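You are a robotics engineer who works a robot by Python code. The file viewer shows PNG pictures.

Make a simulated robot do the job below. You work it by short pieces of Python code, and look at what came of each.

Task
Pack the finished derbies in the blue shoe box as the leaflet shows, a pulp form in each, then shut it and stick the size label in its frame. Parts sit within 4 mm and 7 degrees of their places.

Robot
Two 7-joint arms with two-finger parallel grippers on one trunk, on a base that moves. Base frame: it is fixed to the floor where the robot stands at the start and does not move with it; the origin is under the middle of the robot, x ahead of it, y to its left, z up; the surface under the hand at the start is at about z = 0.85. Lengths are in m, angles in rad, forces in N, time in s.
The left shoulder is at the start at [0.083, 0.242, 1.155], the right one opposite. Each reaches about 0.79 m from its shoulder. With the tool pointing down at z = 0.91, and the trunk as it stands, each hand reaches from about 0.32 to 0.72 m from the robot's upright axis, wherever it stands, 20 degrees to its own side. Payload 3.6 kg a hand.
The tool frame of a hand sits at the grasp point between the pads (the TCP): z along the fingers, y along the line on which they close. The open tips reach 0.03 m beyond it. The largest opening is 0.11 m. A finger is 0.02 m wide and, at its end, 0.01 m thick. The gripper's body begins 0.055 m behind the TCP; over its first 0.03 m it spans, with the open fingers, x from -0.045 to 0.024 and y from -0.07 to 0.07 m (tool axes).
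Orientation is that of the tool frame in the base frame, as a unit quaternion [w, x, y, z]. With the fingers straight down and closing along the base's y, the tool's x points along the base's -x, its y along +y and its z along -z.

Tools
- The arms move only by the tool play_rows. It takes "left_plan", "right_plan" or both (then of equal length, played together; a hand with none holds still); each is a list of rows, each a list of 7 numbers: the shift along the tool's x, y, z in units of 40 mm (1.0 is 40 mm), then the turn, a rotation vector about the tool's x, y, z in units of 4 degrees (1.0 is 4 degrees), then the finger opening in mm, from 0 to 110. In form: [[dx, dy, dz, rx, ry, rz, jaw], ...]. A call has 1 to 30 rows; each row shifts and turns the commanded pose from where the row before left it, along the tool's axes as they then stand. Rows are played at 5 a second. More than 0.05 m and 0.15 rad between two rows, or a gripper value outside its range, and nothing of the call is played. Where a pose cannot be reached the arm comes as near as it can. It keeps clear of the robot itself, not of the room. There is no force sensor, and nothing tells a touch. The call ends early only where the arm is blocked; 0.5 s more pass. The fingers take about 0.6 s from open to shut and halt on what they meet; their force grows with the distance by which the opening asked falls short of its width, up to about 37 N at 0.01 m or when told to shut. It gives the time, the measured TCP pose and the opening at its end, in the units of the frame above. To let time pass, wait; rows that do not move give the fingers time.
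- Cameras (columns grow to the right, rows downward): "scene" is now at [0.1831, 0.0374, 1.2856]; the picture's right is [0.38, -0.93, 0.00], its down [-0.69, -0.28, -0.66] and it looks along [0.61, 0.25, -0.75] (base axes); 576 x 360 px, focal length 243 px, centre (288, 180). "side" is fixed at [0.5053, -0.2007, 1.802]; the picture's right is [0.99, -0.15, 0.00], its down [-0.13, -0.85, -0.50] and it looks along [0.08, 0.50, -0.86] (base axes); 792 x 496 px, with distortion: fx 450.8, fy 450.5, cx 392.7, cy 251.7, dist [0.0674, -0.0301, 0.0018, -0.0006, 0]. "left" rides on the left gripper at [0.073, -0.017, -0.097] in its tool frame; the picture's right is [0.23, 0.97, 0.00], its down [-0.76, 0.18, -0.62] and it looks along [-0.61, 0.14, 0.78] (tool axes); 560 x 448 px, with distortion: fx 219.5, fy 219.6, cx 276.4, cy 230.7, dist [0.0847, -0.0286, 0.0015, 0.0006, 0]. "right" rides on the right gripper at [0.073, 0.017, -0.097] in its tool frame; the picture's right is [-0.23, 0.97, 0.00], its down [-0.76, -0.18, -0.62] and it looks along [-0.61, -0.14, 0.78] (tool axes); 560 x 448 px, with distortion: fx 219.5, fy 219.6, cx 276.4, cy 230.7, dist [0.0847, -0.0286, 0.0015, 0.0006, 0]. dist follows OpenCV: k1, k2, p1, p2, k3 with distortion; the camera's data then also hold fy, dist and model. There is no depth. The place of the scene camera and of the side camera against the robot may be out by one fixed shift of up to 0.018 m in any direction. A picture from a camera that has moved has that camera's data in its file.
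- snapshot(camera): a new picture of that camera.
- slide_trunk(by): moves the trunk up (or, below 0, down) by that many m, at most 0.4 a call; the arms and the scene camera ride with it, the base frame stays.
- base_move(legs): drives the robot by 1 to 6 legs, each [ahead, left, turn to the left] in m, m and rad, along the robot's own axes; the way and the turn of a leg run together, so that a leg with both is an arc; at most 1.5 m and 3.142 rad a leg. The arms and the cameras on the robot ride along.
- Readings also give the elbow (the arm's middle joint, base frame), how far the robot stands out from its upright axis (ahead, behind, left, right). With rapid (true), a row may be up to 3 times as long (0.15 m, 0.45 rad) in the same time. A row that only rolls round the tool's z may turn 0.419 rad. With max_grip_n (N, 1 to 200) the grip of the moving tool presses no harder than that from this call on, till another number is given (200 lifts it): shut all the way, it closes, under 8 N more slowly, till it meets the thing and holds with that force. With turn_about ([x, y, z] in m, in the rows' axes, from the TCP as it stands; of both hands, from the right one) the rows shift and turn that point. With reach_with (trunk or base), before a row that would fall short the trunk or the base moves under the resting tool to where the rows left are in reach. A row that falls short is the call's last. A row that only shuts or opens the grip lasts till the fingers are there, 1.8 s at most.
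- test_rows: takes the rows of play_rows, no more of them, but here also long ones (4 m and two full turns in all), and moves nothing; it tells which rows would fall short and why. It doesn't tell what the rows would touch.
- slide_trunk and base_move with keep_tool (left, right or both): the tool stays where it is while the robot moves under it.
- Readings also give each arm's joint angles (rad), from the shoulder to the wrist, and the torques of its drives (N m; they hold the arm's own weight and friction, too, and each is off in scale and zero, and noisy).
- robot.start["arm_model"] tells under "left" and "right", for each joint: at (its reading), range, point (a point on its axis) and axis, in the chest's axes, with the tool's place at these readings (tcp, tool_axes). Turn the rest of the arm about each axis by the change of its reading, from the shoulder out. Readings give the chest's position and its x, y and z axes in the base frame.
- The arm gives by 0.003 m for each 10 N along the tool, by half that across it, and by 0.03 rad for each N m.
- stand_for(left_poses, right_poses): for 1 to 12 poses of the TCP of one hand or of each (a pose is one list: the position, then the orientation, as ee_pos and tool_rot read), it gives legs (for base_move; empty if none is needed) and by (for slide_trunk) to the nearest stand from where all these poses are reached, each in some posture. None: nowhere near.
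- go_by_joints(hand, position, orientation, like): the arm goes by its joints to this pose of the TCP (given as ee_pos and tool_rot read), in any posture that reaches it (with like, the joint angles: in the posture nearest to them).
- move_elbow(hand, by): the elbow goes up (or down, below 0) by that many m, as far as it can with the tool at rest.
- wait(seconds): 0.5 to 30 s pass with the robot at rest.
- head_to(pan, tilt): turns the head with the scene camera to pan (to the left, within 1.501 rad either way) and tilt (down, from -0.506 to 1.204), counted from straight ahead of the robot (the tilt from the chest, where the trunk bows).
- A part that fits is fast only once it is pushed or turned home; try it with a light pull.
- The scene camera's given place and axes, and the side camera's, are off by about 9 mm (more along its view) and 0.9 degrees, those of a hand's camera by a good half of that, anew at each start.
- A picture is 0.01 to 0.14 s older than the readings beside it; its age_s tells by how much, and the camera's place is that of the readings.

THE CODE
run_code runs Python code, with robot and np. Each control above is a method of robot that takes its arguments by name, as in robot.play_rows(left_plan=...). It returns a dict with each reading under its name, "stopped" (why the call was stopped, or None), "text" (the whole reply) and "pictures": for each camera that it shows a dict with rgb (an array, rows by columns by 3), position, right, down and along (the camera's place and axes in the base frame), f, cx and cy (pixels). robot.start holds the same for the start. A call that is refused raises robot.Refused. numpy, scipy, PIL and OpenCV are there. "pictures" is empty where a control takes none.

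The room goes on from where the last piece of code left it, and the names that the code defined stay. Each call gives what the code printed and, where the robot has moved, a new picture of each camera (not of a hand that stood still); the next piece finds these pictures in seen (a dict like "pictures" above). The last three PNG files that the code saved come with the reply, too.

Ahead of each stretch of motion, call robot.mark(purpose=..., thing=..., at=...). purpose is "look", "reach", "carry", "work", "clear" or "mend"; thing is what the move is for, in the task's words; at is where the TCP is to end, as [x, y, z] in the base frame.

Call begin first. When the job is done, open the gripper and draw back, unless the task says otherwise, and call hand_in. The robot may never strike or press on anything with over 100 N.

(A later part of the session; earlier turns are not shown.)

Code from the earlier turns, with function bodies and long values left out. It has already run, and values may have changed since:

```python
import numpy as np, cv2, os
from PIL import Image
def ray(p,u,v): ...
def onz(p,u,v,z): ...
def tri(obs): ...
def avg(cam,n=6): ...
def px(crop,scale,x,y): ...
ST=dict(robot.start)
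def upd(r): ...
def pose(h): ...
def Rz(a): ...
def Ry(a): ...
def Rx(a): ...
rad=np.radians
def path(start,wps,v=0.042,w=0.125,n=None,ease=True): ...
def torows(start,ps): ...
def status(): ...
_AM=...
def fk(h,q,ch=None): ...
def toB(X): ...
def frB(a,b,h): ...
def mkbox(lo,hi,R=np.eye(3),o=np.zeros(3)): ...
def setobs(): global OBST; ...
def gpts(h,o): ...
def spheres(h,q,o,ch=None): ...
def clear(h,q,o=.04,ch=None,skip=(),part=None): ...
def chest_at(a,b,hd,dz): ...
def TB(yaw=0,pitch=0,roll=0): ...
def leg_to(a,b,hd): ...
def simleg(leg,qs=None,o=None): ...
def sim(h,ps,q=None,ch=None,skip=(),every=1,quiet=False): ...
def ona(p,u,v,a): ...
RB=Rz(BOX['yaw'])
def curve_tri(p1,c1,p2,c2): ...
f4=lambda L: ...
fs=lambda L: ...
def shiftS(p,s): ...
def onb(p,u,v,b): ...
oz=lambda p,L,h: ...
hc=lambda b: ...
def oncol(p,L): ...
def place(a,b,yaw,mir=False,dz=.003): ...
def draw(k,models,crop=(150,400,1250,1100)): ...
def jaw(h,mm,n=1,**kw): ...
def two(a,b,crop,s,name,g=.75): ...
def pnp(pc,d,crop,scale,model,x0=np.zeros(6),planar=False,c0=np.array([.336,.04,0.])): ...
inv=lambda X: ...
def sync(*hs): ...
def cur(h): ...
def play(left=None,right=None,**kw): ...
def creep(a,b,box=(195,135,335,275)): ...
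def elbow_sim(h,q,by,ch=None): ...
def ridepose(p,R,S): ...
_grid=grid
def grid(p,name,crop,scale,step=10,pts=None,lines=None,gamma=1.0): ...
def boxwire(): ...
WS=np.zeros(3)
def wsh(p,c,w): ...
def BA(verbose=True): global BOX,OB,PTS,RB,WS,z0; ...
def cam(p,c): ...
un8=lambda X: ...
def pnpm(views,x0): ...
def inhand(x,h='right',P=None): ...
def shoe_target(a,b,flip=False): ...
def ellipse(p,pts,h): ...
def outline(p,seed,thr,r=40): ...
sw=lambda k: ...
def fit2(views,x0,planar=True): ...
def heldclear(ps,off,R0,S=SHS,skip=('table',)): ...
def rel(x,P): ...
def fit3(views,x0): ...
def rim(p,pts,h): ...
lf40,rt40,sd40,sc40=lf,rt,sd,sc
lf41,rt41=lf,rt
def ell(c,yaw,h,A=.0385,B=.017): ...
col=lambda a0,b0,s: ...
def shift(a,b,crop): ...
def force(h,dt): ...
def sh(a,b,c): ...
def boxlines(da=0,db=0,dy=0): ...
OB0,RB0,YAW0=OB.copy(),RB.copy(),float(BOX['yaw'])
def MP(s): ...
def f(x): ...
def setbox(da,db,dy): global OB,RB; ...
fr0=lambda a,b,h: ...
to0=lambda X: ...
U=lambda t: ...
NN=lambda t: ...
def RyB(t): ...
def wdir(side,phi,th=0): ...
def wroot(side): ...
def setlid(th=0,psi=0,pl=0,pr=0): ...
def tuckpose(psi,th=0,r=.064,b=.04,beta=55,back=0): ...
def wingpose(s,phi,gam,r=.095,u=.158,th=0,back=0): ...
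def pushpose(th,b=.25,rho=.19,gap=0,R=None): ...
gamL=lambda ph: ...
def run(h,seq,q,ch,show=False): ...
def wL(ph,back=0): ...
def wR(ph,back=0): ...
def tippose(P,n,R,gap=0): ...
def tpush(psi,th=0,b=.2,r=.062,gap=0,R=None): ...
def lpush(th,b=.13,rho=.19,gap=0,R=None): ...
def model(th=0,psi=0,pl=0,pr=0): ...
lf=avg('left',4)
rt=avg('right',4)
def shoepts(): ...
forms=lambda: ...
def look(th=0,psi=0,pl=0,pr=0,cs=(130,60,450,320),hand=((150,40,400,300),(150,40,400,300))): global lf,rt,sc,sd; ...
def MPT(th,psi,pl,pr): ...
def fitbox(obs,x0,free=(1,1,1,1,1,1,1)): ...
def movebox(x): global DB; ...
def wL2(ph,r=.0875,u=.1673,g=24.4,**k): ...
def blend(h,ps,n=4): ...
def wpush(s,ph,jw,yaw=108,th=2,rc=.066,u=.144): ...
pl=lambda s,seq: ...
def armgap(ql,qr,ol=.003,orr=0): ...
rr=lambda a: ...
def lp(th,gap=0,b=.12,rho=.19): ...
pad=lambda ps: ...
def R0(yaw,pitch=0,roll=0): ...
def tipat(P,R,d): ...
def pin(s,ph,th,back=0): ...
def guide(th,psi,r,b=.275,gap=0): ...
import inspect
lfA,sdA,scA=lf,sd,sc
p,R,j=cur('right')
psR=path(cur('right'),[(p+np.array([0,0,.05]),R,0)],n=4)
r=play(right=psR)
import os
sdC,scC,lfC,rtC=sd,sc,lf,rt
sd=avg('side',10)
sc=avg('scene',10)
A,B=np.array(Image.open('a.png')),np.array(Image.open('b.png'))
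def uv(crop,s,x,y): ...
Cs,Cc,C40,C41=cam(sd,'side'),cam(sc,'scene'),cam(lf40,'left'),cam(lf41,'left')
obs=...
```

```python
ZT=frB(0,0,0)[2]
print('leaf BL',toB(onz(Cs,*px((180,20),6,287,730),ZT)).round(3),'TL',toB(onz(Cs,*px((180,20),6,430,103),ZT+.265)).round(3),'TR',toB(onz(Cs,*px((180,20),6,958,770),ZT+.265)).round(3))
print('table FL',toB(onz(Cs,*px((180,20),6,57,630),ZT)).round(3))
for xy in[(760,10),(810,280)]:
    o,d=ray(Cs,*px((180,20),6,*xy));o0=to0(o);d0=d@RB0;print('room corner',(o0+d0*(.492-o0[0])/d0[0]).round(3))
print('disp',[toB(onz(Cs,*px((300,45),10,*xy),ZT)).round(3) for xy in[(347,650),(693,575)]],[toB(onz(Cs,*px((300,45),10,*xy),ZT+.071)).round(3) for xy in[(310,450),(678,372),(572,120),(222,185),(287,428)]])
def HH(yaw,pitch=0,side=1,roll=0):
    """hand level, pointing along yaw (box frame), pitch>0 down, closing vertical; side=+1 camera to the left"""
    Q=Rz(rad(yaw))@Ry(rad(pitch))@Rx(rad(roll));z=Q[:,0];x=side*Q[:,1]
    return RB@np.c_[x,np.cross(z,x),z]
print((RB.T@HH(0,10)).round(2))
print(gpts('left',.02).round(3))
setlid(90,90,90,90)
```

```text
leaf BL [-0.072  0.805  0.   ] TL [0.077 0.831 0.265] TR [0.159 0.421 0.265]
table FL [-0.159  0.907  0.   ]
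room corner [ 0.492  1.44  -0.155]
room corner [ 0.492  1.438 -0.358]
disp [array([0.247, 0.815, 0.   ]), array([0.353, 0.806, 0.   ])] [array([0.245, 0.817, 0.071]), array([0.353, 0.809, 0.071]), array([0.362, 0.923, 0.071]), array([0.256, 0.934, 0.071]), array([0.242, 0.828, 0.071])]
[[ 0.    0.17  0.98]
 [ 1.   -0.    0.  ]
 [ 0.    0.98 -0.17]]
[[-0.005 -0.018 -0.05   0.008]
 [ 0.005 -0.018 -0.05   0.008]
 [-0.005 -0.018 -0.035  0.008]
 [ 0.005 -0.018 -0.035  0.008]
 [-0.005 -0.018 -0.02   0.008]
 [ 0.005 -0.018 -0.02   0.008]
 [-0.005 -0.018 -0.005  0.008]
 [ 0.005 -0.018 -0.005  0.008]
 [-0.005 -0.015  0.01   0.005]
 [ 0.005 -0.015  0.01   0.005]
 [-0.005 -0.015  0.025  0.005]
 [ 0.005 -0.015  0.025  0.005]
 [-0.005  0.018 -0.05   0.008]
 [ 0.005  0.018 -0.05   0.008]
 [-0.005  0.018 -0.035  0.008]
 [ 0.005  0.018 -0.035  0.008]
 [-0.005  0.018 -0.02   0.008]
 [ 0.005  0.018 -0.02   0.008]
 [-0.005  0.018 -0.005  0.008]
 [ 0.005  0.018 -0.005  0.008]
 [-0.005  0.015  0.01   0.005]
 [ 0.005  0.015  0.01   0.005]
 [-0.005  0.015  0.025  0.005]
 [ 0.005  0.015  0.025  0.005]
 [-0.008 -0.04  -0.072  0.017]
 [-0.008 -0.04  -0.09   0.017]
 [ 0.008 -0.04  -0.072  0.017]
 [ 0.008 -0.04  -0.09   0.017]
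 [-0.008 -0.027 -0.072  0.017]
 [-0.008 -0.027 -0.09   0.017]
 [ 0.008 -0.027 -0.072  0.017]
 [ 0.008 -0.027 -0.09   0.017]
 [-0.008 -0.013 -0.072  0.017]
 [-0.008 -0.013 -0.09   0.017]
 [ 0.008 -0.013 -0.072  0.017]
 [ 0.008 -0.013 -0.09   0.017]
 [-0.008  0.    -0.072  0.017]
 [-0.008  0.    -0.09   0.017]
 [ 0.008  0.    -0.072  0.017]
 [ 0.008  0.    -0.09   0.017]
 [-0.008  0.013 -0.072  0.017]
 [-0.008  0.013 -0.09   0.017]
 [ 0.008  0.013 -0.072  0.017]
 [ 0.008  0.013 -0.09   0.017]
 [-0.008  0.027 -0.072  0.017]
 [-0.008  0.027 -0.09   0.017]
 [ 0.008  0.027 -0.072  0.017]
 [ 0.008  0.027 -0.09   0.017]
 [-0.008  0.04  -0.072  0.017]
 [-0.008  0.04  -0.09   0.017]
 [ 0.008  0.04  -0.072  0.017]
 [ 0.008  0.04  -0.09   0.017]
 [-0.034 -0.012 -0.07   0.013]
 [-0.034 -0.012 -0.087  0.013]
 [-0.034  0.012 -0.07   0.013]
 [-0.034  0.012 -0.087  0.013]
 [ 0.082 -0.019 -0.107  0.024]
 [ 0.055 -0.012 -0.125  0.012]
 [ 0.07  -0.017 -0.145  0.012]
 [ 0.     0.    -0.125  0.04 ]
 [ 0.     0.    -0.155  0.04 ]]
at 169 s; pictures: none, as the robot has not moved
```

```python
LF=np.array([.219,.881,.071]);LY=-6.5
ax_=lambda yaw,p=0:np.array([np.cos(rad(yaw))*np.cos(rad(p)),np.sin(rad(yaw))*np.cos(rad(p)),-np.sin(rad(p))])
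OBST['disp']=mkbox((0,0,0),(.11,.118,.069),Rz(rad(-5.5)),np.array([.245,.816,0]))
e1=np.array([.077-.159,.831-.421,0]);e1/=np.linalg.norm(e1);e2=np.array([.077+.072,.831-.805,.265]);e2-=e1*(e1@e2);l2=np.linalg.norm(e2);e2/=l2
OBST['leaf']=mkbox((-.425,-l2,-.003),(.003,.003,.003),np.c_[e1,e2,np.cross(e1,e2)],np.array([.077,.831,.265]))
OBST['wallL']=mkbox((-2,1.44,-1),(1,1.7,2),RB.T@RB0,toB(fr0(0,0,0)))
def trunkgap(h,q,ch):
    C,r,n=spheres(h,q,.01,ch);c=toB(ch[0]);m=np.r_[np.arange(n),np.arange(n+8,len(C))]
    return float((np.hypot(C[m,0]-c[0],C[m,1]-c[1])-r[m]).min())
qL,qR=np.array(ST['left_joint angles']),np.array(ST['right_joint angles'])
res=[]
for side in(1,-1):
  for dz in(-.15,-.22,-.3):
    for hd in(-20,0,20):
      for b in(.4,.5,.6):
        a=toB(fr0(-.29,b,0))[0]
        ch=chest_at(a,b,rad(hd),dz);Rp=HH(LY,0,side)
        seq=[('up',frB(*(LF-.1*ax_(LY)+[0,0,.09])),Rp),('pre',frB(*(LF-.06*ax_(LY))),Rp),('pick',frB(*(LF-.01*ax_(LY))),Rp)]
        q,e,m,c=run('left',seq,qL,ch)
        if e<.002:
            q2,e2_,m2,c2=run('left',[('l1',frB(*(LF-.04*ax_(LY)+[0,0,.1])),Rp),('l2',frB(*(LF-.06*ax_(LY)+[0,0,.29])),Rp)],q,ch)
            print(side,dz,hd,round(a,2),b,q.round(2),m,c,'|',e2_,m2,c2)
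```

```text
1 -0.15 -20 -0.33 0.4 [ 0.51  0.86 -2.26  0.58 -0.44 -1.65  2.4 ] 0.25 (0.006, 'leafbase') | 0.0001 0.18 (0.013, 'shelf')
1 -0.15 -20 -0.34 0.5 [ 0.7   0.9  -2.23  0.99 -0.42 -1.7   2.07] 0.28 (0.006, 'leafbase') | 0.0001 0.21 (0.004, 'shelf')
1 -0.15 -20 -0.35 0.6 [ 0.8   0.79 -2.23  1.14 -0.31 -1.73  1.85] 0.31 (0.006, 'leafbase') | 0.0001 0.17 (0.014, 'shelf')
1 -0.15 0 -0.34 0.5 [ 0.82  0.5  -2.26  0.58 -0.74 -1.32  2.02] 0.26 (0.006, 'leafbase') | 0.0 0.14 (-0.022, 'shelf')
1 -0.15 0 -0.35 0.6 [ 0.9   0.39 -2.31  0.76 -0.53 -1.37  1.78] 0.25 (-0.01, 'shelf') | 0.0 0.17 (-0.031, 'shelf')
1 -0.22 -20 -0.33 0.4 [ 0.85  1.16 -2.39  1.12 -0.53 -1.71  2.22] 0.16 (0.006, 'leafbase') | 0.0001 0.09 (-0.011, 'shelf')
1 -0.22 -20 -0.34 0.5 [ 0.93  1.13 -2.29  1.38 -0.51 -1.68  1.89] 0.22 (0.006, 'leafbase') | 0.0001 0.21 (-0.024, 'shelf')
1 -0.22 -20 -0.35 0.6 [ 0.99  1.   -2.26  1.5  -0.35 -1.74  1.68] 0.23 (0.006, 'leafbase') | 0.0001 0.05 (-0.001, 'shelf')
1 -0.22 0 -0.33 0.4 [ 0.97  0.83 -2.2   0.85 -0.97 -1.27  2.07] 0.29 (0.006, 'leafbase') | 0.0002 0.26 (-0.047, 'shelf')
1 -0.22 0 -0.34 0.5 [ 1.06  0.76 -2.25  1.12 -0.74 -1.31  1.75] 0.24 (0.006, 'shelf') | 0.0001 0.2 (-0.049, 'shelf')
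1 -0.22 0 -0.35 0.6 [ 1.11  0.59 -2.29  1.22 -0.49 -1.41  1.58] 0.22 (-0.021, 'shelf') | 0.0 0.19 (-0.041, 'shelf')
1 -0.22 20 -0.34 0.5 [ 1.02  0.18 -2.32  0.46 -1.02 -1.02  2.04] 0.24 (-0.027, 'shelf') | 0.0001 0.23 (-0.045, 'shelf')
1 -0.22 20 -0.35 0.6 [ 1.07  0.08 -2.37  0.67 -0.71 -1.07  1.72] 0.2 (-0.055, 'shelf') | 0.0 0.22 (-0.061, 'shelf')
1 -0.3 -20 -0.33 0.4 [ 1.2   1.48 -2.43  1.47 -0.84 -1.46  1.95] 0.1 (0.006, 'leafbase') | 0.0001 0.15 (-0.003, 'shelf')
1 -0.3 -20 -0.34 0.5 [ 1.16  1.4  -2.29  1.7  -0.68 -1.47  1.64] 0.08 (0.006, 'leafbase') | 0.0001 0.15 (-0.046, 'shelf')
1 -0.3 -20 -0.35 0.6 [ 1.18  1.22 -2.26  1.81 -0.43 -1.61  1.45] 0.07 (0.006, 'leafbase') | 0.0152 0.04 (-0.006, 'shelf')
1 -0.3 0 -0.33 0.4 [ 1.21  1.07 -2.18  1.26 -1.06 -1.11  1.83] 0.23 (-0.041, 'shelf') | 0.0002 0.35 (-0.048, 'shelf')
1 -0.3 0 -0.34 0.5 [ 1.26  0.96 -2.22  1.47 -0.76 -1.19  1.52] 0.22 (-0.034, 'shelf') | 0.0002 0.3 (-0.062, 'shelf')
1 -0.3 0 -0.35 0.6 [ 1.3   0.76 -2.26  1.55 -0.45 -1.36  1.37] 0.22 (-0.037, 'shelf') | 0.0 0.25 (-0.047, 'shelf')
1 -0.3 20 -0.33 0.4 [ 1.2   0.5  -2.16  0.75 -1.32 -0.92  2.08] 0.34 (-0.021, 'shelf') | 0.0001 0.35 (-0.023, 'shelf')
1 -0.3 20 -0.34 0.5 [ 1.27  0.44 -2.22  1.05 -0.92 -0.95  1.66] 0.3 (-0.05, 'shelf') | 0.0 0.25 (-0.064, 'shelf')
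1 -0.3 20 -0.35 0.6 [ 1.31  0.26 -2.28  1.15 -0.58 -1.08  1.44] 0.27 (-0.062, 'shelf') | 0.0 0.29 (-0.075, 'shelf')
-1 -0.15 0 -0.34 0.5 [ 0.36  0.2   0.31  0.59 -0.95  0.88  1.98] 0.03 (-0.005, 'leaf') | 0.0001 0.03 (-0.069, 'shelf')
-1 -0.15 0 -0.35 0.6 [ 0.32 -0.03  0.39  0.76 -1.05  0.75  1.96] 0.03 (-0.005, 'leaf') | 0.0001 0.03 (-0.064, 'shelf')
-1 -0.22 0 -0.33 0.4 [ 0.25  0.43  0.22  0.85 -0.93  0.76  2.37] 0.03 (-0.005, 'leaf') | 0.0001 0.03 (-0.034, 'shelf')
-1 -0.22 0 -0.34 0.5 [ 0.17  0.23  0.21  1.12 -1.02  0.53  2.47] 0.03 (-0.005, 'leaf') | 0.0002 0.03 (-0.063, 'shelf')
-1 -0.22 0 -0.35 0.6 [ 0.16  0.01  0.19  1.22 -1.14  0.41  2.46] 0.03 (-0.076, 'shelf') | 0.0001 0.03 (-0.063, 'shelf')
-1 -0.22 20 -0.34 0.5 [ 0.66  0.1  -0.35  0.46 -0.58  0.71  2.02] 0.42 (-0.005, 'leaf') | 0.0001 0.14 (-0.067, 'shelf')
-1 -0.22 20 -0.35 0.6 [ 0.52 -0.12 -0.09  0.68 -0.9   0.55  2.07] 0.26 (-0.055, 'shelf') | 0.0001 0.08 (-0.077, 'shelf')
-1 -0.3 -20 -0.35 0.6 [-0.3   0.35  0.27  1.81 -0.9  -0.09  2.92] 0.03 (-0.1, 'shelf') | 0.0151 0.03 (-0.033, 'shelf')
-1 -0.3 0 -0.33 0.4 [ 0.11  0.62  0.05  1.26 -0.73  0.41  2.68] 0.03 (-0.005, 'leaf') | 0.0002 0.03 (-0.047, 'shelf')
-1 -0.3 0 -0.34 0.5 [ 0.09  0.5  -0.06  1.47 -0.76  0.13  2.77] 0.03 (-0.071, 'shelf') | 0.0001 0.03 (-0.063, 'shelf')
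-1 -0.3 0 -0.35 0.6 [ 0.13  0.38 -0.23  1.55 -0.93 -0.11  2.95] 0.03 (-0.095, 'shelf') | 0.0001 0.04 (-0.063, 'shelf')
-1 -0.3 20 -0.33 0.4 [ 0.74  0.45 -0.75  0.75 -0.2   0.54  2.26] 0.4 (-0.005, 'leaf') | 0.0002 0.17 (-0.032, 'shelf')
-1 -0.3 20 -0.34 0.5 [ 0.55  0.3  -0.53  1.05 -0.52  0.26  2.46] 0.28 (-0.056, 'shelf') | 0.0001 0.14 (-0.075, 'shelf')
-1 -0.3 20 -0.35 0.6 [ 0.46  0.08 -0.45  1.15 -0.94  0.11  2.72] 0.11 (-0.101, 'shelf') | 0.0001 0.04 (-0.082, 'shelf')
at 169 s; pictures: none, as the robot has not moved
```

```python
grid(Cs,'g1.png',(0,0,300,320),4,20,gamma=.6)
for uv_ in[(228,265),(222,262),(185,275)]: print(uv_,to0(onz(Cs,*uv_,0)).round(3))
o,d=ray(Cs,75,40);o0=to0(o);d0=d@RB0;print((o0+d0*(.99-o0[1])/d0[1]).round(3))
Rl=np.c_[np.cross(e1,[0,0,1]),e1,[0,0,1]];print(Rl.round(2))
OBST['leafbase']=mkbox((0,-.425,0),(.19,0,.008),Rl,np.array([-.072,.805,0]))
OBST['leafsup']=mkbox((.06,-.38,0),(.17,-.045,.12),Rl,np.array([-.072,.805,0]))
for dz in(-.13,-.17,-.22):
    for hd in(-45,-35,-25):
      for b in(.35,.42,.5,.58):
        a=toB(fr0(-.275,b,0))[0]
        ch=chest_at(a,b,rad(hd),dz);Rp=HH(LY,0,1)
        seq=[('up',frB(*(LF-.09*ax_(LY)+[0,0,.09])),Rp),('pre',frB(*(LF-.06*ax_(LY))),Rp),('pick',frB(*(LF-.01*ax_(LY))),Rp)]
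        q,e,m,c=run('left',seq,qL,ch)
        if e<.002:
            q2,e2_,m2,c2=run('left',[('l1',frB(*(LF-.03*ax_(LY)+[0,0,.1])),Rp),('l2',frB(*(LF-.03*ax_(LY)+[0,0,.29])),Rp)],q,ch)
            print(dz,hd,round(a,2),b,q.round(2),m,c,round(clear('left',q,.01,ch,skip=[k for k in OBST if k!='shelf'])[0],3),'|',e2_,m2,c2)
```

```text
(228, 265) [-0.201  0.994 -0.851]
(222, 262) [-0.22   1.022 -0.851]
(185, 275) [-0.382  1.034 -0.851]
[-0.2    0.99   0.264]
[[ 0.98 -0.2   0.  ]
 [ 0.2   0.98  0.  ]
 [-0.    0.    1.  ]]
-0.13 -45 -0.32 0.42 [-0.15  0.79 -2.03  0.43  0.14 -1.92  2.71] 0.06 (-0.02, 'leaf') 0.256 | 0.0002 0.04 (0.013, 'leaf')
-0.13 -45 -0.33 0.5 [ 0.12  0.95 -2.08  0.94  0.18 -2.18  2.57] 0.12 (-0.013, 'leaf') 0.256 | 0.0001 0.38 (0.028, 'leaf')
-0.13 -45 -0.34 0.58 [ 0.28  0.98 -2.06  1.16  0.15 -2.23  2.38] 0.13 (0.012, 'disp') 0.199 | 0.0001 0.19 (0.03, 'leaf')
-0.13 -35 -0.32 0.42 [ 0.16  0.87 -2.21  0.59  0.01 -1.92  2.59] 0.27 (-0.012, 'leaf') 0.256 | 0.0001 0.3 (0.03, 'leaf')
-0.13 -35 -0.33 0.5 [ 0.36  0.95 -2.17  0.97 -0.05 -2.03  2.36] 0.28 (0.01, 'leaf') 0.223 | 0.0001 0.31 (0.03, 'leaf')
-0.13 -35 -0.34 0.58 [ 0.49  0.93 -2.15  1.15 -0.06 -2.05  2.16] 0.29 (0.012, 'disp') 0.158 | 0.0001 0.19 (0.03, 'leaf')
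-0.13 -25 -0.32 0.42 [ 0.38  0.85 -2.23  0.6  -0.28 -1.76  2.43] 0.26 (0.004, 'leaf') 0.233 | 0.0001 0.22 (0.03, 'leaf')
-0.13 -25 -0.33 0.5 [ 0.55  0.89 -2.21  0.94 -0.29 -1.83  2.18] 0.3 (0.012, 'disp') 0.181 | 0.0001 0.24 (0.03, 'leaf')
-0.13 -25 -0.34 0.58 [ 0.65  0.84 -2.2   1.1  -0.24 -1.85  1.99] 0.33 (0.012, 'disp') 0.118 | 0.0001 0.23 (0.03, 'leaf')
-0.17 -45 -0.32 0.42 [-0.18  1.06 -1.77  0.88 -0.01 -2.12  2.66] 0.06 (-0.024, 'leaf') 0.256 | 0.0001 0.04 (0.013, 'leaf')
-0.17 -45 -0.33 0.5 [ 0.12  1.13 -1.99  1.2   0.11 -2.27  2.53] 0.03 (-0.011, 'leaf') 0.256 | 0.0 0.3 (0.03, 'leaf')
-0.17 -45 -0.34 0.58 [ 0.37  1.12 -2.11  1.39  0.17 -2.33  2.37] 0.04 (0.012, 'disp') 0.199 | 0.0001 0.1 (0.03, 'leaf')
-0.17 -35 -0.31 0.35 [ 0.06  0.91 -2.36  0.47  0.17 -1.91  2.8 ] 0.06 (-0.024, 'leaf') 0.256 | 0.0002 0.14 (0.017, 'leaf')
-0.17 -35 -0.32 0.42 [ 0.34  1.06 -2.32  0.96  0.04 -2.1   2.6 ] 0.23 (-0.017, 'leaf') 0.256 | 0.0002 0.16 (0.03, 'leaf')
-0.17 -35 -0.33 0.5 [ 0.5   1.1  -2.25  1.23 -0.06 -2.11  2.33] 0.23 (0.012, 'disp') 0.222 | 0.0001 0.23 (0.03, 'leaf')
-0.17 -35 -0.34 0.58 [ 0.6   1.07 -2.19  1.38 -0.08 -2.1   2.11] 0.23 (0.012, 'disp') 0.157 | 0.0001 0.1 (0.03, 'leaf')
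-0.17 -25 -0.31 0.35 [ 0.35  0.94 -2.36  0.55 -0.19 -1.8   2.63] 0.19 (-0.012, 'leaf') 0.256 | 0.0002 0.05 (0.03, 'leaf')
-0.17 -25 -0.32 0.42 [ 0.57  1.04 -2.31  0.96 -0.3  -1.87  2.35] 0.23 (0.009, 'leaf') 0.232 | 0.0001 0.14 (0.03, 'leaf')
-0.17 -25 -0.33 0.5 [ 0.68  1.04 -2.25  1.2  -0.32 -1.87  2.1 ] 0.27 (0.012, 'disp') 0.177 | 0.0001 0.21 (0.03, 'leaf')
-0.17 -25 -0.34 0.58 [ 0.76  0.97 -2.22  1.33 -0.27 -1.88  1.91] 0.28 (0.012, 'disp') 0.116 | 0.0001 0.15 (0.03, 'leaf')
-0.22 -45 -0.34 0.58 [ 0.2   1.32 -1.82  1.63 -0.05 -2.27  2.19] 0.03 (0.012, 'disp') 0.196 | 0.0071 0.04 (0.03, 'leaf')
-0.22 -35 -0.31 0.35 [ 0.35  1.14 -2.52  0.94  0.18 -2.18  2.85] 0.03 (-0.036, 'leaf') 0.256 | 0.0002 0.03 (0.027, 'leaf')
-0.22 -35 -0.32 0.42 [ 0.6   1.23 -2.51  1.25  0.02 -2.2   2.59] 0.03 (-0.019, 'leaf') 0.256 | 0.0002 0.03 (0.03, 'leaf')
-0.22 -35 -0.33 0.5 [ 0.73  1.26 -2.43  1.48 -0.1  -2.16  2.28] 0.14 (0.012, 'disp') 0.22 | 0.0002 0.05 (0.03, 'leaf')
-0.22 -35 -0.34 0.58 [ 0.76  1.23 -2.28  1.62 -0.13 -2.11  2.02] 0.15 (0.012, 'disp') 0.155 | 0.0073 0.05 (0.03, 'leaf')
-0.22 -25 -0.31 0.35 [ 0.67  1.16 -2.53  0.97 -0.24 -1.94  2.56] 0.03 (-0.012, 'leaf') 0.256 | 0.0002 0.03 (0.03, 'leaf')
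-0.22 -25 -0.32 0.42 [ 0.82  1.21 -2.46  1.25 -0.36 -1.9   2.27] 0.1 (0.012, 'disp') 0.225 | 0.0002 0.04 (0.023, 'shelf')
-0.22 -25 -0.33 0.5 [ 0.86  1.21 -2.34  1.45 -0.4  -1.85  1.99] 0.19 (0.012, 'disp') 0.169 | 0.0001 0.16 (0.018, 'shelf')
-0.22 -25 -0.34 0.58 [ 0.9   1.12 -2.27  1.57 -0.32 -1.87  1.79] 0.19 (0.012, 'disp') 0.113 | 0.0001 0.07 (0.029, 'shelf')
at 169 s; pictures: g1.png
```

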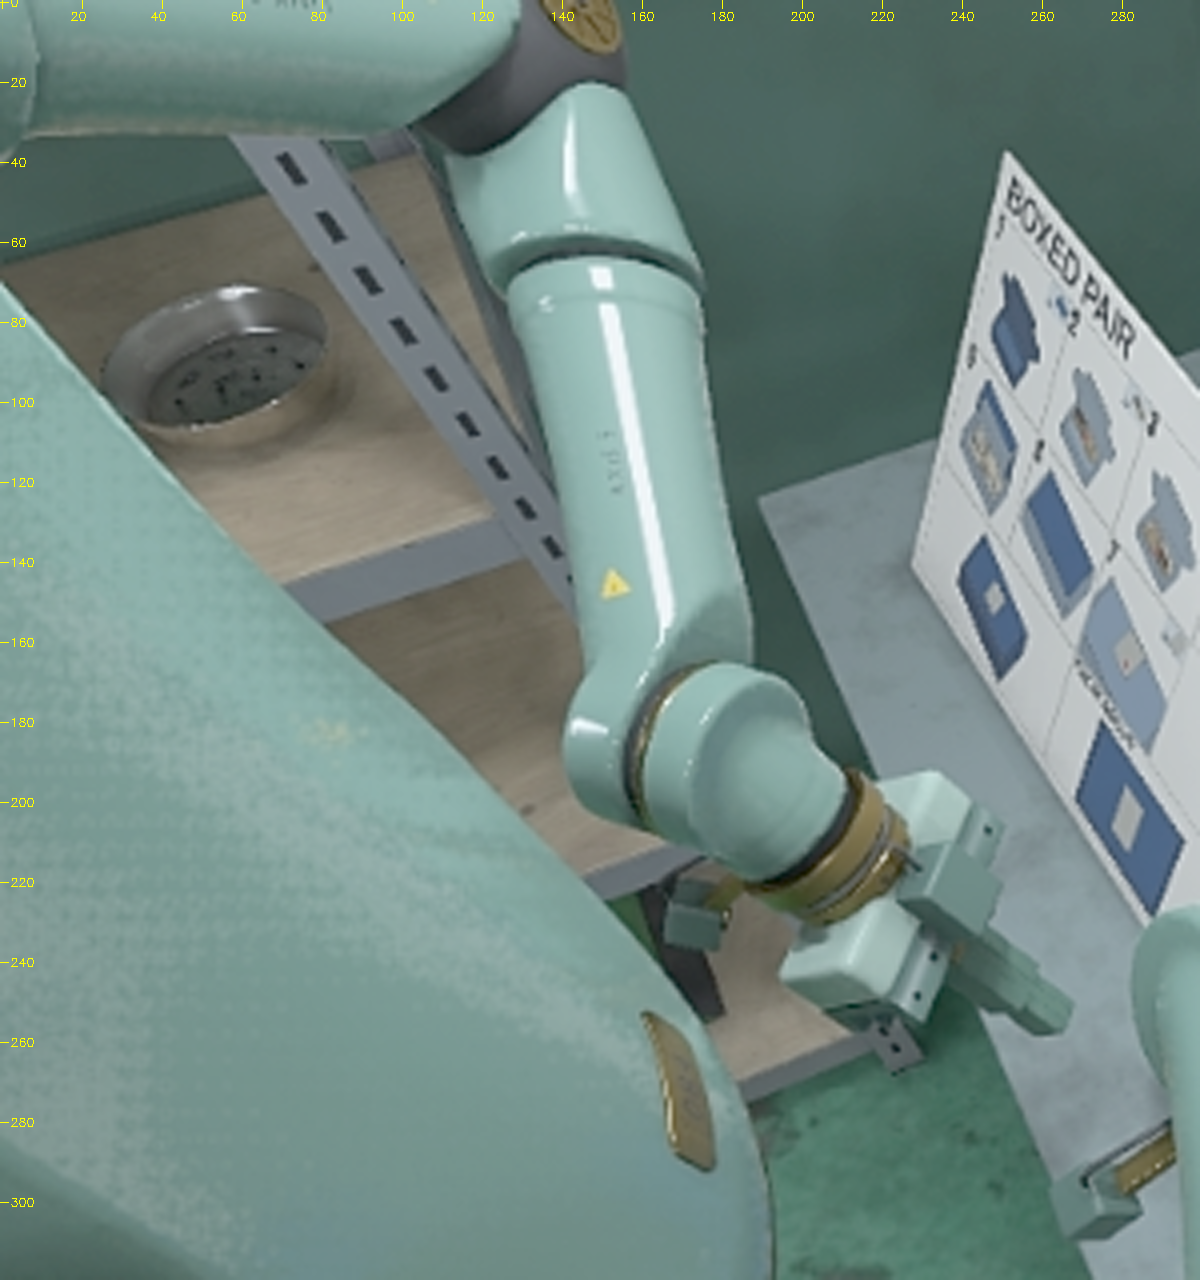

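```python
cS,cC,cL,cR=cam(sdC,'side'),cam(scC,'scene'),cam(lfC,'left'),cam(rtC,'right')
FO={'BL':[(cS,*px((250,100),4,531,648)),(cC,*px((130,60),5,652,772))],
'BR':[(cS,*px((250,100),4,592,783)),(cL,*px((80,110),4,638,563))],
'FL':[(cC,*px((130,60),5,643,970)),(cR,360,197),(cL,*px((80,110),4,677,417))],
'FR':[(cR,271,181),(cL,*px((80,110),4,458,435))]}
for k,o in FO.items():
    X,e=tri(o);print(k,toB(X).round(4),e,[toB(onz(*x,ZT+.1155))[:2].round(4) for x in o])
S1=(-.335,.54,rad(-25));DZ=-.15
ch1=chest_at(*S1,DZ);Rp=HH(LY,0,1)
qp,e,m,c=run('left',[('up',frB(*(LF-.09*ax_(LY)+[0,0,.13])),Rp),('pre',frB(*(LF-.06*ax_(LY))),Rp),('pick',frB(*(LF-.01*ax_(LY))),Rp)],qL,ch1,True)
qc,e,m,c=run('left',[('l1',frB(*(LF-.03*ax_(LY)+[0,0,.1])),Rp),('l2',frB(*(LF-.03*ax_(LY)+[0,0,.29])),Rp)],qp,ch1,True)
PL=np.array([.042,.177,.139]);Rl_=HH(0,11,1)
for hd in(-25,-12,0,12):
  for a in(-.33,-.37,-.41):
    for b in(-.05,.03,.1,.17):
        if to0(frB(a,b,0))[0]>-.27: continue
        ch=chest_at(a,b,rad(hd),DZ)
        q,e,m,c=run('left',[('ab',frB(*(PL+[0,0,.06])),Rl_),('pl',frB(*PL),Rl_),('out',frB(*(PL+[-.04,0,.006])),Rl_)],qc,ch)
        tg=trunkgap('left',q,ch)
        if e>.002 or tg<.15: continue
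        out=[]
        for yw,pt in((45,0),(45,25),(70,35)):
            Rr=TB(yw,pt);P_=tipat(frB(.15,.177,.116),Rr,np.array([0,0,-1.]))
            q2,e2_,m2,c2=run('right',[('a',P_+[0,0,.08],Rr),('b',P_,Rr)],qR,ch);out.append((round(float(e2_),3),float(m2),round(float(q2[3]),2)))
        print(hd,a,b,q.round(2),m,c,round(tg,3),out)
```

```text
BL [0.1722 0.2214 0.1145] [0.0004, 0.0004] [array([0.1717, 0.2206]), array([0.172 , 0.2215])]
BR [0.172  0.1358 0.1154] [0.0003, 0.0003] [array([0.1722, 0.136 ]), array([0.1713, 0.1358])]
FL [0.048  0.2196 0.1137] [0.0013, 0.0009, 0.0006] [array([0.0478, 0.2207]), array([0.0467, 0.2176]), array([0.0452, 0.2207])]
FR [0.0482 0.1342 0.1128] [0.0001, 0.0001] [array([0.0471, 0.1341]), array([0.0436, 0.1387])]
up [0.13  0.891 0.201] [ 0.87  1.44 -2.29  1.9  -0.49 -1.97  1.77] e0.000 clr 0.023 ('leaf', 54) elb [-0.05  1.01  0.47]
pre [0.159 0.888 0.071] [ 0.59  0.99 -2.19  1.27 -0.25 -2.02  2.07] e0.000 clr 0.014 ('table', 24) elb [-0.02  0.93  0.36]
pick [0.209 0.882 0.071] [ 0.68  0.94 -2.24  1.15 -0.27 -1.86  2.05] e0.000 clr 0.012 ('disp', 11) elb [-0.01  0.92  0.36]
l1 [0.189 0.884 0.171] [ 0.96  1.28 -2.33  1.68 -0.42 -1.86  1.82] e0.000 clr 0.030 ('leaf', 80) elb [-0.02  0.98  0.45]
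l2 [0.189 0.884 0.361] [ 1.26  1.94 -2.03  2.25 -0.71 -1.11  1.13] e0.000 clr 0.046 ('shelf', 66) elb [-0.16  1.06  0.54]
-25 -0.33 -0.05 [ 0.45  1.01 -2.07  2.11  0.19 -2.73  1.91] 0.07 (0.013, 'wF') 0.212 [(0.207, 0.05, 1.24), (0.146, 0.07, 1.18), (0.125, 0.03, 1.02)]
-25 -0.37 -0.05 [ 0.62  1.03 -2.15  2.09  0.15 -2.56  1.83] 0.11 (0.013, 'wF') 0.235 [(0.209, 0.03, 1.12), (0.179, 0.05, 1.11), (0.15, 0.07, 1.05)]
-25 -0.37 0.03 [ 0.56  0.85 -1.97  2.07  0.26 -2.64  1.7 ] 0.15 (0.013, 'wF') 0.178 [(0.168, 0.05, 1.08), (0.115, 0.05, 1.0), (0.095, 0.04, 0.78)]
-25 -0.41 -0.05 [ 0.75  1.05 -2.19  2.05  0.1  -2.37  1.73] 0.18 (0.013, 'wF') 0.261 [(0.239, 0.08, 1.11), (0.204, 0.08, 1.15), (0.163, 0.03, 0.99)]
-25 -0.41 0.03 [ 0.69  0.87 -2.01  2.03  0.23 -2.47  1.62] 0.19 (0.013, 'wF') 0.21 [(0.202, 0.09, 1.06), (0.137, 0.07, 1.02), (0.117, 0.06, 0.83)]
-25 -0.41 0.1 [ 0.67  0.69 -1.9   1.95  0.32 -2.53  1.54] 0.17 (0.013, 'wF') 0.179 [(0.148, 0.09, 0.87), (0.101, 0.07, 0.81), (0.071, 0.03, 0.69)]
-25 -0.41 0.17 [ 0.68  0.5  -1.82  1.82  0.38 -2.54  1.47] 0.15 (0.013, 'wF') 0.166 [(0.105, 0.04, 0.73), (0.047, 0.03, 0.63), (0.048, 0.06, 0.57)]
-12 -0.33 -0.05 [ 0.69  0.92 -2.16  2.08 -0.1  -2.31  1.5 ] 0.16 (0.013, 'wF') 0.211 [(0.141, 0.03, 1.02), (0.116, 0.07, 1.01), (0.073, 0.06, 0.81)]
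-12 -0.37 -0.05 [ 0.78  0.93 -2.15  2.04 -0.11 -2.16  1.44] 0.2 (0.013, 'wF') 0.234 [(0.171, 0.08, 1.01), (0.106, 0.04, 0.93), (0.081, 0.03, 0.72)]
-12 -0.37 0.03 [ 0.73  0.72 -2.03  2.    0.05 -2.3   1.37] 0.16 (0.013, 'wF') 0.177 [(0.106, 0.05, 0.81), (0.05, 0.04, 0.73), (0.025, 0.06, 0.64)]
-12 -0.41 -0.05 [ 0.86  0.93 -2.14  1.98 -0.12 -2.02  1.38] 0.23 (0.013, 'wF') 0.261 [(0.18, 0.06, 0.8), (0.131, 0.07, 0.95), (0.1, 0.03, 0.72)]
-12 -0.41 0.03 [ 0.82  0.72 -2.03  1.94  0.04 -2.15  1.32] 0.19 (0.013, 'wF') 0.209 [(0.139, 0.1, 0.79), (0.068, 0.04, 0.7), (0.052, 0.04, 0.6)]
-12 -0.41 0.1 [ 0.79  0.52 -1.96  1.84  0.15 -2.23  1.28] 0.16 (0.013, 'wF') 0.178 [(0.088, 0.08, 0.69), (0.025, 0.04, 0.54), (0.018, 0.03, 0.36)]
-12 -0.41 0.17 [ 0.79  0.32 -1.91  1.7   0.23 -2.26  1.25] 0.14 (0.013, 'wF') 0.165 [(0.049, 0.04, 0.49), (0.0, 0.12, 0.53), (0.0, 0.14, 0.39)]
0 -0.33 -0.05 [ 0.81  0.82 -2.16  2.02 -0.25 -2.    1.25] 0.17 (0.013, 'wF') 0.21 [(0.091, 0.07, 0.81), (0.038, 0.06, 0.77), (0.0, 0.04, 0.62)]
0 -0.37 -0.05 [ 0.88  0.8  -2.13  1.96 -0.24 -1.88  1.21] 0.2 (0.013, 'wF') 0.234 [(0.104, 0.04, 0.69), (0.049, 0.03, 0.64), (0.021, 0.03, 0.52)]
0 -0.37 0.03 [ 0.83  0.58 -2.06  1.91 -0.07 -2.03  1.17] 0.15 (0.013, 'wF') 0.177 [(0.049, 0.03, 0.58), (0.0, 0.12, 0.69), (0.0, 0.27, 0.81)]
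0 -0.41 -0.05 [ 0.94  0.77 -2.1   1.88 -0.23 -1.76  1.18] 0.22 (0.013, 'wF') 0.26 [(0.121, 0.03, 0.61), (0.068, 0.03, 0.64), (0.051, 0.08, 0.59)]
0 -0.41 0.03 [ 0.9   0.56 -2.05  1.83 -0.07 -1.9   1.14] 0.18 (0.013, 'wF') 0.209 [(0.073, 0.06, 0.55), (0.014, 0.03, 0.42), (0.003, 0.03, 0.24)]
0 -0.41 0.1 [ 0.87  0.36 -2.01  1.73  0.05 -1.99  1.12] 0.15 (0.013, 'wF') 0.178 [(0.038, 0.1, 0.47), (0.0, 0.28, 0.76), (0.0, 0.38, 0.78)]
0 -0.41 0.17 [ 0.85  0.15 -1.98  1.57  0.13 -2.03  1.11] 0.12 (0.013, 'wF') 0.166 [(0.006, 0.07, 0.19), (0.0, 0.52, 1.03), (0.0, 0.6, 0.99)]
12 -0.33 -0.05 [ 0.9   0.68 -2.15  1.94 -0.34 -1.74  1.09] 0.17 (0.013, 'wF') 0.21 [(0.036, 0.07, 0.57), (0.0, 0.2, 0.86), (0.0, 0.38, 1.04)]
12 -0.37 -0.05 [ 0.96  0.64 -2.12  1.85 -0.32 -1.63  1.07] 0.19 (0.013, 'wF') 0.233 [(0.053, 0.04, 0.47), (0.0, 0.09, 0.53), (0.0, 0.3, 0.79)]
12 -0.37 0.03 [ 0.91  0.42 -2.09  1.8  -0.16 -1.8   1.04] 0.14 (0.013, 'wF') 0.177 [(0.003, 0.03, 0.24), (0.0, 0.46, 1.09), (0.0, 0.6, 1.18)]
12 -0.41 -0.05 [ 1.    0.59 -2.1   1.75 -0.3  -1.53  1.06] 0.21 (0.013, 'wF') 0.26 [(0.075, 0.06, 0.43), (0.018, 0.03, 0.32), (0.002, 0.06, 0.19)]
12 -0.41 0.03 [ 0.96  0.38 -2.07  1.7  -0.14 -1.68  1.02] 0.16 (0.013, 'wF') 0.209 [(0.028, 0.03, 0.27), (0.0, 0.38, 0.84), (0.0, 0.52, 0.93)]
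12 -0.41 0.1 [ 0.92  0.19 -2.05  1.6  -0.04 -1.77  1.01] 0.12 (0.013, 'wF') 0.178 [(0.0, 0.28, 0.49), (0.0, 0.63, 1.15), (0.0, 0.68, 1.17)]
12 -0.41 0.17 [ 0.89 -0.02 -2.05  1.44  0.05 -1.81  1.  ] 0.09 (0.013, 'wF') 0.166 [(0.0, 0.59, 0.92), (0.0, 0.68, 1.35), (0.0, 0.69, 1.32)]
at 169 s; pictures: none, as the robot has not moved
```

```python
FC=np.array([.110,.1778]);S2=(-.39,.07,rad(8))
up=np.array([0,0,-DZ])
pl_,Rl1=ridepose(frB(*(LF-.09*ax_(LY)+[0,0,.145]))+up,HH(LY,0,1),S1)
pr_,Rr1=ridepose(frB(.04,.03,.24)+up,TB(45,25),S2)
print(toB(pl_).round(3),toB(pr_).round(3))
psL=path(cur('left'),[(pl_,Rl1,30)]);psR=path(cur('right'),[(pr_,Rr1,0)],n=len(psL));print(len(psL))
q1=sim('left',psL,every=3);q2=sim('right',psR,every=4)
leg=leg_to(*S1);print(leg)
simleg(leg,{'left':q1,'right':q2})
print(clear('left',q1,.03,ch1),clear('right',q2,0,ch1))
t=robot.test_rows(left_plan=torows(cur('left'),psL),right_plan=torows(cur('right'),psR));print(t['text'][:400])
qp,e,m,c=run('left',[('pre',frB(*(LF-.06*ax_(LY))),Rp),('pick',frB(*(LF-.01*ax_(LY))),Rp)],q1,ch1,True);print(e,m,c)
```

```text
[-0.04   0.675  0.366] [0.128 0.066 0.39 ]
14
0 [-0.064  0.319  0.197] [ 0.85  0.8  -2.1   2.12  0.24 -1.23  1.75] e0.000 clr 0.073 wF 22 elb [-0.12  0.61  0.51]
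3 [-0.058  0.405  0.237] [ 0.86  0.99 -2.16  2.26  0.15 -1.56  1.7 ] e0.000 clr 0.112 wF 10 elb [-0.15  0.65  0.54]
6 [-0.053  0.49   0.278] [ 0.86  1.18 -2.23  2.29 -0.05 -1.74  1.65] e0.000 clr 0.140 leaf 22 elb [-0.19  0.68  0.57]
9 [-0.047  0.575  0.319] [ 0.89  1.36 -2.29  2.21 -0.3  -1.82  1.63] e0.000 clr 0.140 leaf 10 elb [-0.23  0.7   0.61]
12 [-0.041  0.661  0.359] [ 0.91  1.48 -2.3   2.   -0.51 -1.9   1.7 ] e0.000 clr 0.137 leaf 10 elb [-0.26  0.7   0.63]
13 [-0.04   0.675  0.366] [ 0.91  1.49 -2.3   1.96 -0.54 -1.92  1.72] e0.000 clr 0.137 leaf 10 elb [-0.27  0.71  0.63]
worst (np.float64(0.0730021317861676), 'wF', 22)
0 [0.041 0.133 0.201] [ 0.85  0.28 -1.61  1.54  1.33 -1.59  1.42] e0.000 clr 0.055 lid 11 elb [-0.03 -0.14  0.47]
4 [0.068 0.111 0.261] [ 0.94  0.42 -1.56  1.77  1.31 -1.6   1.39] e0.000 clr 0.115 lid 11 elb [-0.02 -0.18  0.5 ]
8 [0.096 0.09  0.322] [ 1.01  0.55 -1.49  1.93  1.31 -1.58  1.3 ] e0.000 clr 0.176 lid 11 elb [-0.02 -0.22  0.53]
12 [0.124 0.069 0.382] [ 1.08  0.68 -1.41  2.03  1.34 -1.51  1.15] e0.000 clr 0.237 lid 11 elb [-0.03 -0.25  0.56]
13 [0.128 0.066 0.39 ] [ 1.09  0.69 -1.4   2.04  1.34 -1.5   1.13] e0.000 clr 0.244 lid 23 elb [-0.03 -0.26  0.56]
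worst (np.float64(0.054822196007415065), 'lid', 11)
[-0.11736946004114189, 0.37585173140124845, -0.4692291272446621]
[-0.296  0.152] [(0.145, 'leaf'), (0.244, 'lid')]
[-0.306  0.183] [(0.134, 'leaf'), (0.244, 'lid')]
[-0.315  0.215] [(0.124, 'leaf'), (0.244, 'lid')]
[-0.323  0.247] [(0.114, 'leaf'), (0.244, 'lid')]
[-0.329  0.279] [(0.104, 'leaf'), (0.244, 'lid')]
[-0.334  0.311] [(0.092, 'shelf'), (0.244, 'lid')]
[-0.338  0.344] [(0.084, 'shelf'), (0.244, 'lid')]
[-0.341  0.376] [(0.084, 'shelf'), (0.244, 'lid')]
[-0.342  0.409] [(0.084, 'leaf'), (0.244, 'lid')]
[-0.342  0.442] [(0.073, 'leaf'), (0.241, 'leaf')]
[-0.341  0.475] [(0.064, 'leaf'), (0.231, 'leaf')]
[-0.339  0.507] [(0.061, 'leaf'), (0.222, 'leaf')]
[-0.335  0.54 ] [(0.066, 'leaf'), (0.214, 'leaf')]
(np.float64(0.02188625193470882), 'leaf', 54) (np.float64(0.09443373829603045), 'lid', 23)
every row is in reach
pre [0.159 0.888 0.071] [ 0.59  0.98 -2.2   1.27 -0.24 -2.02  2.08] e0.000 clr 0.014 ('table', 24) elb [-0.02  0.93  0.36]
pick [0.209 0.882 0.071] [ 0.68  0.94 -2.25  1.15 -0.27 -1.86  2.05] e0.000 clr 0.012 ('disp', 11) elb [-0.01  0.92  0.36]
0.0 0.26 (0.012, 'disp')
at 169 s; pictures: scene, side
```

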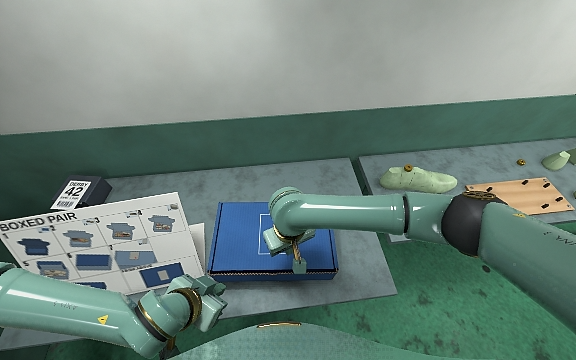

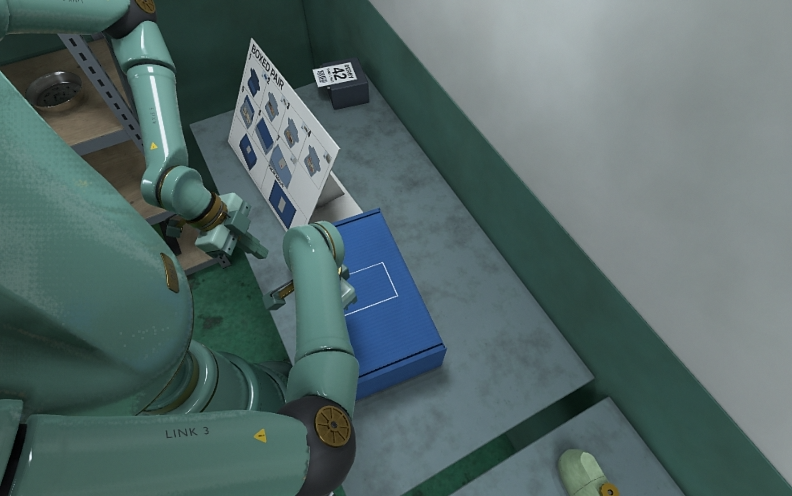

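```python
pl_,Rl1=ridepose(frB(*(LF-.09*ax_(LY)+[0,.012,.145]))+up,HH(LY,0,1),S1)
psL=path(cur('left'),[(pl_,Rl1,30)]);psR=path(cur('right'),[(pr_,Rr1,0)],n=len(psL))
robot.mark(purpose='reach',thing='size label',at=[float(x) for x in frB(*(LF-.01*ax_(LY)))])
r=play(left=psL,right=psR);print(r['stopped']);status()
# the lid frame, with the hands out of the way (no motion)
sdF,scF,rtF=avg('side',6),avg('scene',6),avg('right',4);WSF=WS.copy()
if not r['stopped']:
    r=robot.base_move(legs=[leg_to(*S1)]);upd(r);print(r['stopped']);sync('left');sync('right');status()
    print('base',toB([*ST['robot x, y, heading'][:2],0]).round(3),np.degrees(ST['robot x, y, heading'][2]-BOX['yaw']),toB(pose('left')[0]).round(3))
sd,sc,lf=avg('side',4),avg('scene',4),avg('left',3)
def boxlines(k):
    c,R,h=OBST[k];P=lambda *s:frB(*(c+R@(h*np.array(s))))
    return [[P(-1,-1,1),P(1,-1,1),P(1,1,1),P(-1,1,1),P(-1,-1,1),P(-1,-1,-1),P(1,-1,-1),P(1,-1,1)]]
def labl(F=None,yaw=None):
    F=LF if F is None else F;yaw=LY if yaw is None else yaw;x=ax_(yaw);y=ax_(yaw+90)
    return [[frB(*(F+s*x+t*y)) for s,t in[(0,-.0375),(0,.0375),(.114,.0375),(.114,-.0375),(0,-.0375)]]]
M=boxlines('leaf')+boxlines('disp')+labl()+model(90,90,90,90)[:3]
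grid(cam(lf,'left'),'g1.png',(0,0,560,448),2,0,lines=M,gamma=.7)
grid(cam(sc,'scene'),'g2.png',(0,60,400,360),3,0,lines=M,gamma=.7)
grid(cam(sd,'side'),'g3.png',(150,0,480,420),3,0,lines=M,gamma=.7)
```

```text
left err mm [ 0.1  2.2 -0. ] deg [-0.18  0.01 -0.05] open 0.0299
right err mm [-0.5  3.1  1.9] deg [-0.4   0.31 -0.27] open 0.0
None
left [0.2478 0.6762 1.2169] open 0.0299 q [ 0.69  1.52 -2.08  1.93 -0.58 -1.88  1.74] elbow [0.0213, 0.6451, 1.4886]
right [0.5537 0.1115 1.2428] open 0.0 q [ 1.09  0.68 -1.4   2.04  1.35 -1.52  1.14] elbow [0.4744, -0.2406, 1.4177]
t 172.1 base [0.1225, 0.0978, 0.257] trunk [-0.642, 0.121] chest [0.1266, 0.1012, 1.5303] [0.9675, 0.2528, -0.0036]
None
left [0.3734 0.9297 1.2169] open 0.0299 q [ 0.69  1.52 -2.08  1.93 -0.58 -1.87  1.73] elbow [0.1546, 1.0011, 1.4889]
right [0.3881 0.2875 1.2415] open 0.0 q [ 1.09  0.68 -1.4   2.04  1.35 -1.52  1.14] elbow [0.1605, 0.0102, 1.4155]
t 175.6 base [0.0007, 0.4726, -0.215] trunk [-0.644, 0.119] chest [0.0027, 0.4724, 1.53] [0.9771, -0.2129, -0.0033]
base [-0.331  0.544 -0.851] -25.158759314448645 [0.134 0.907 0.366]
at 176 s; pictures: scene, right, left, side, g1.png, g2.png, g3.png
```

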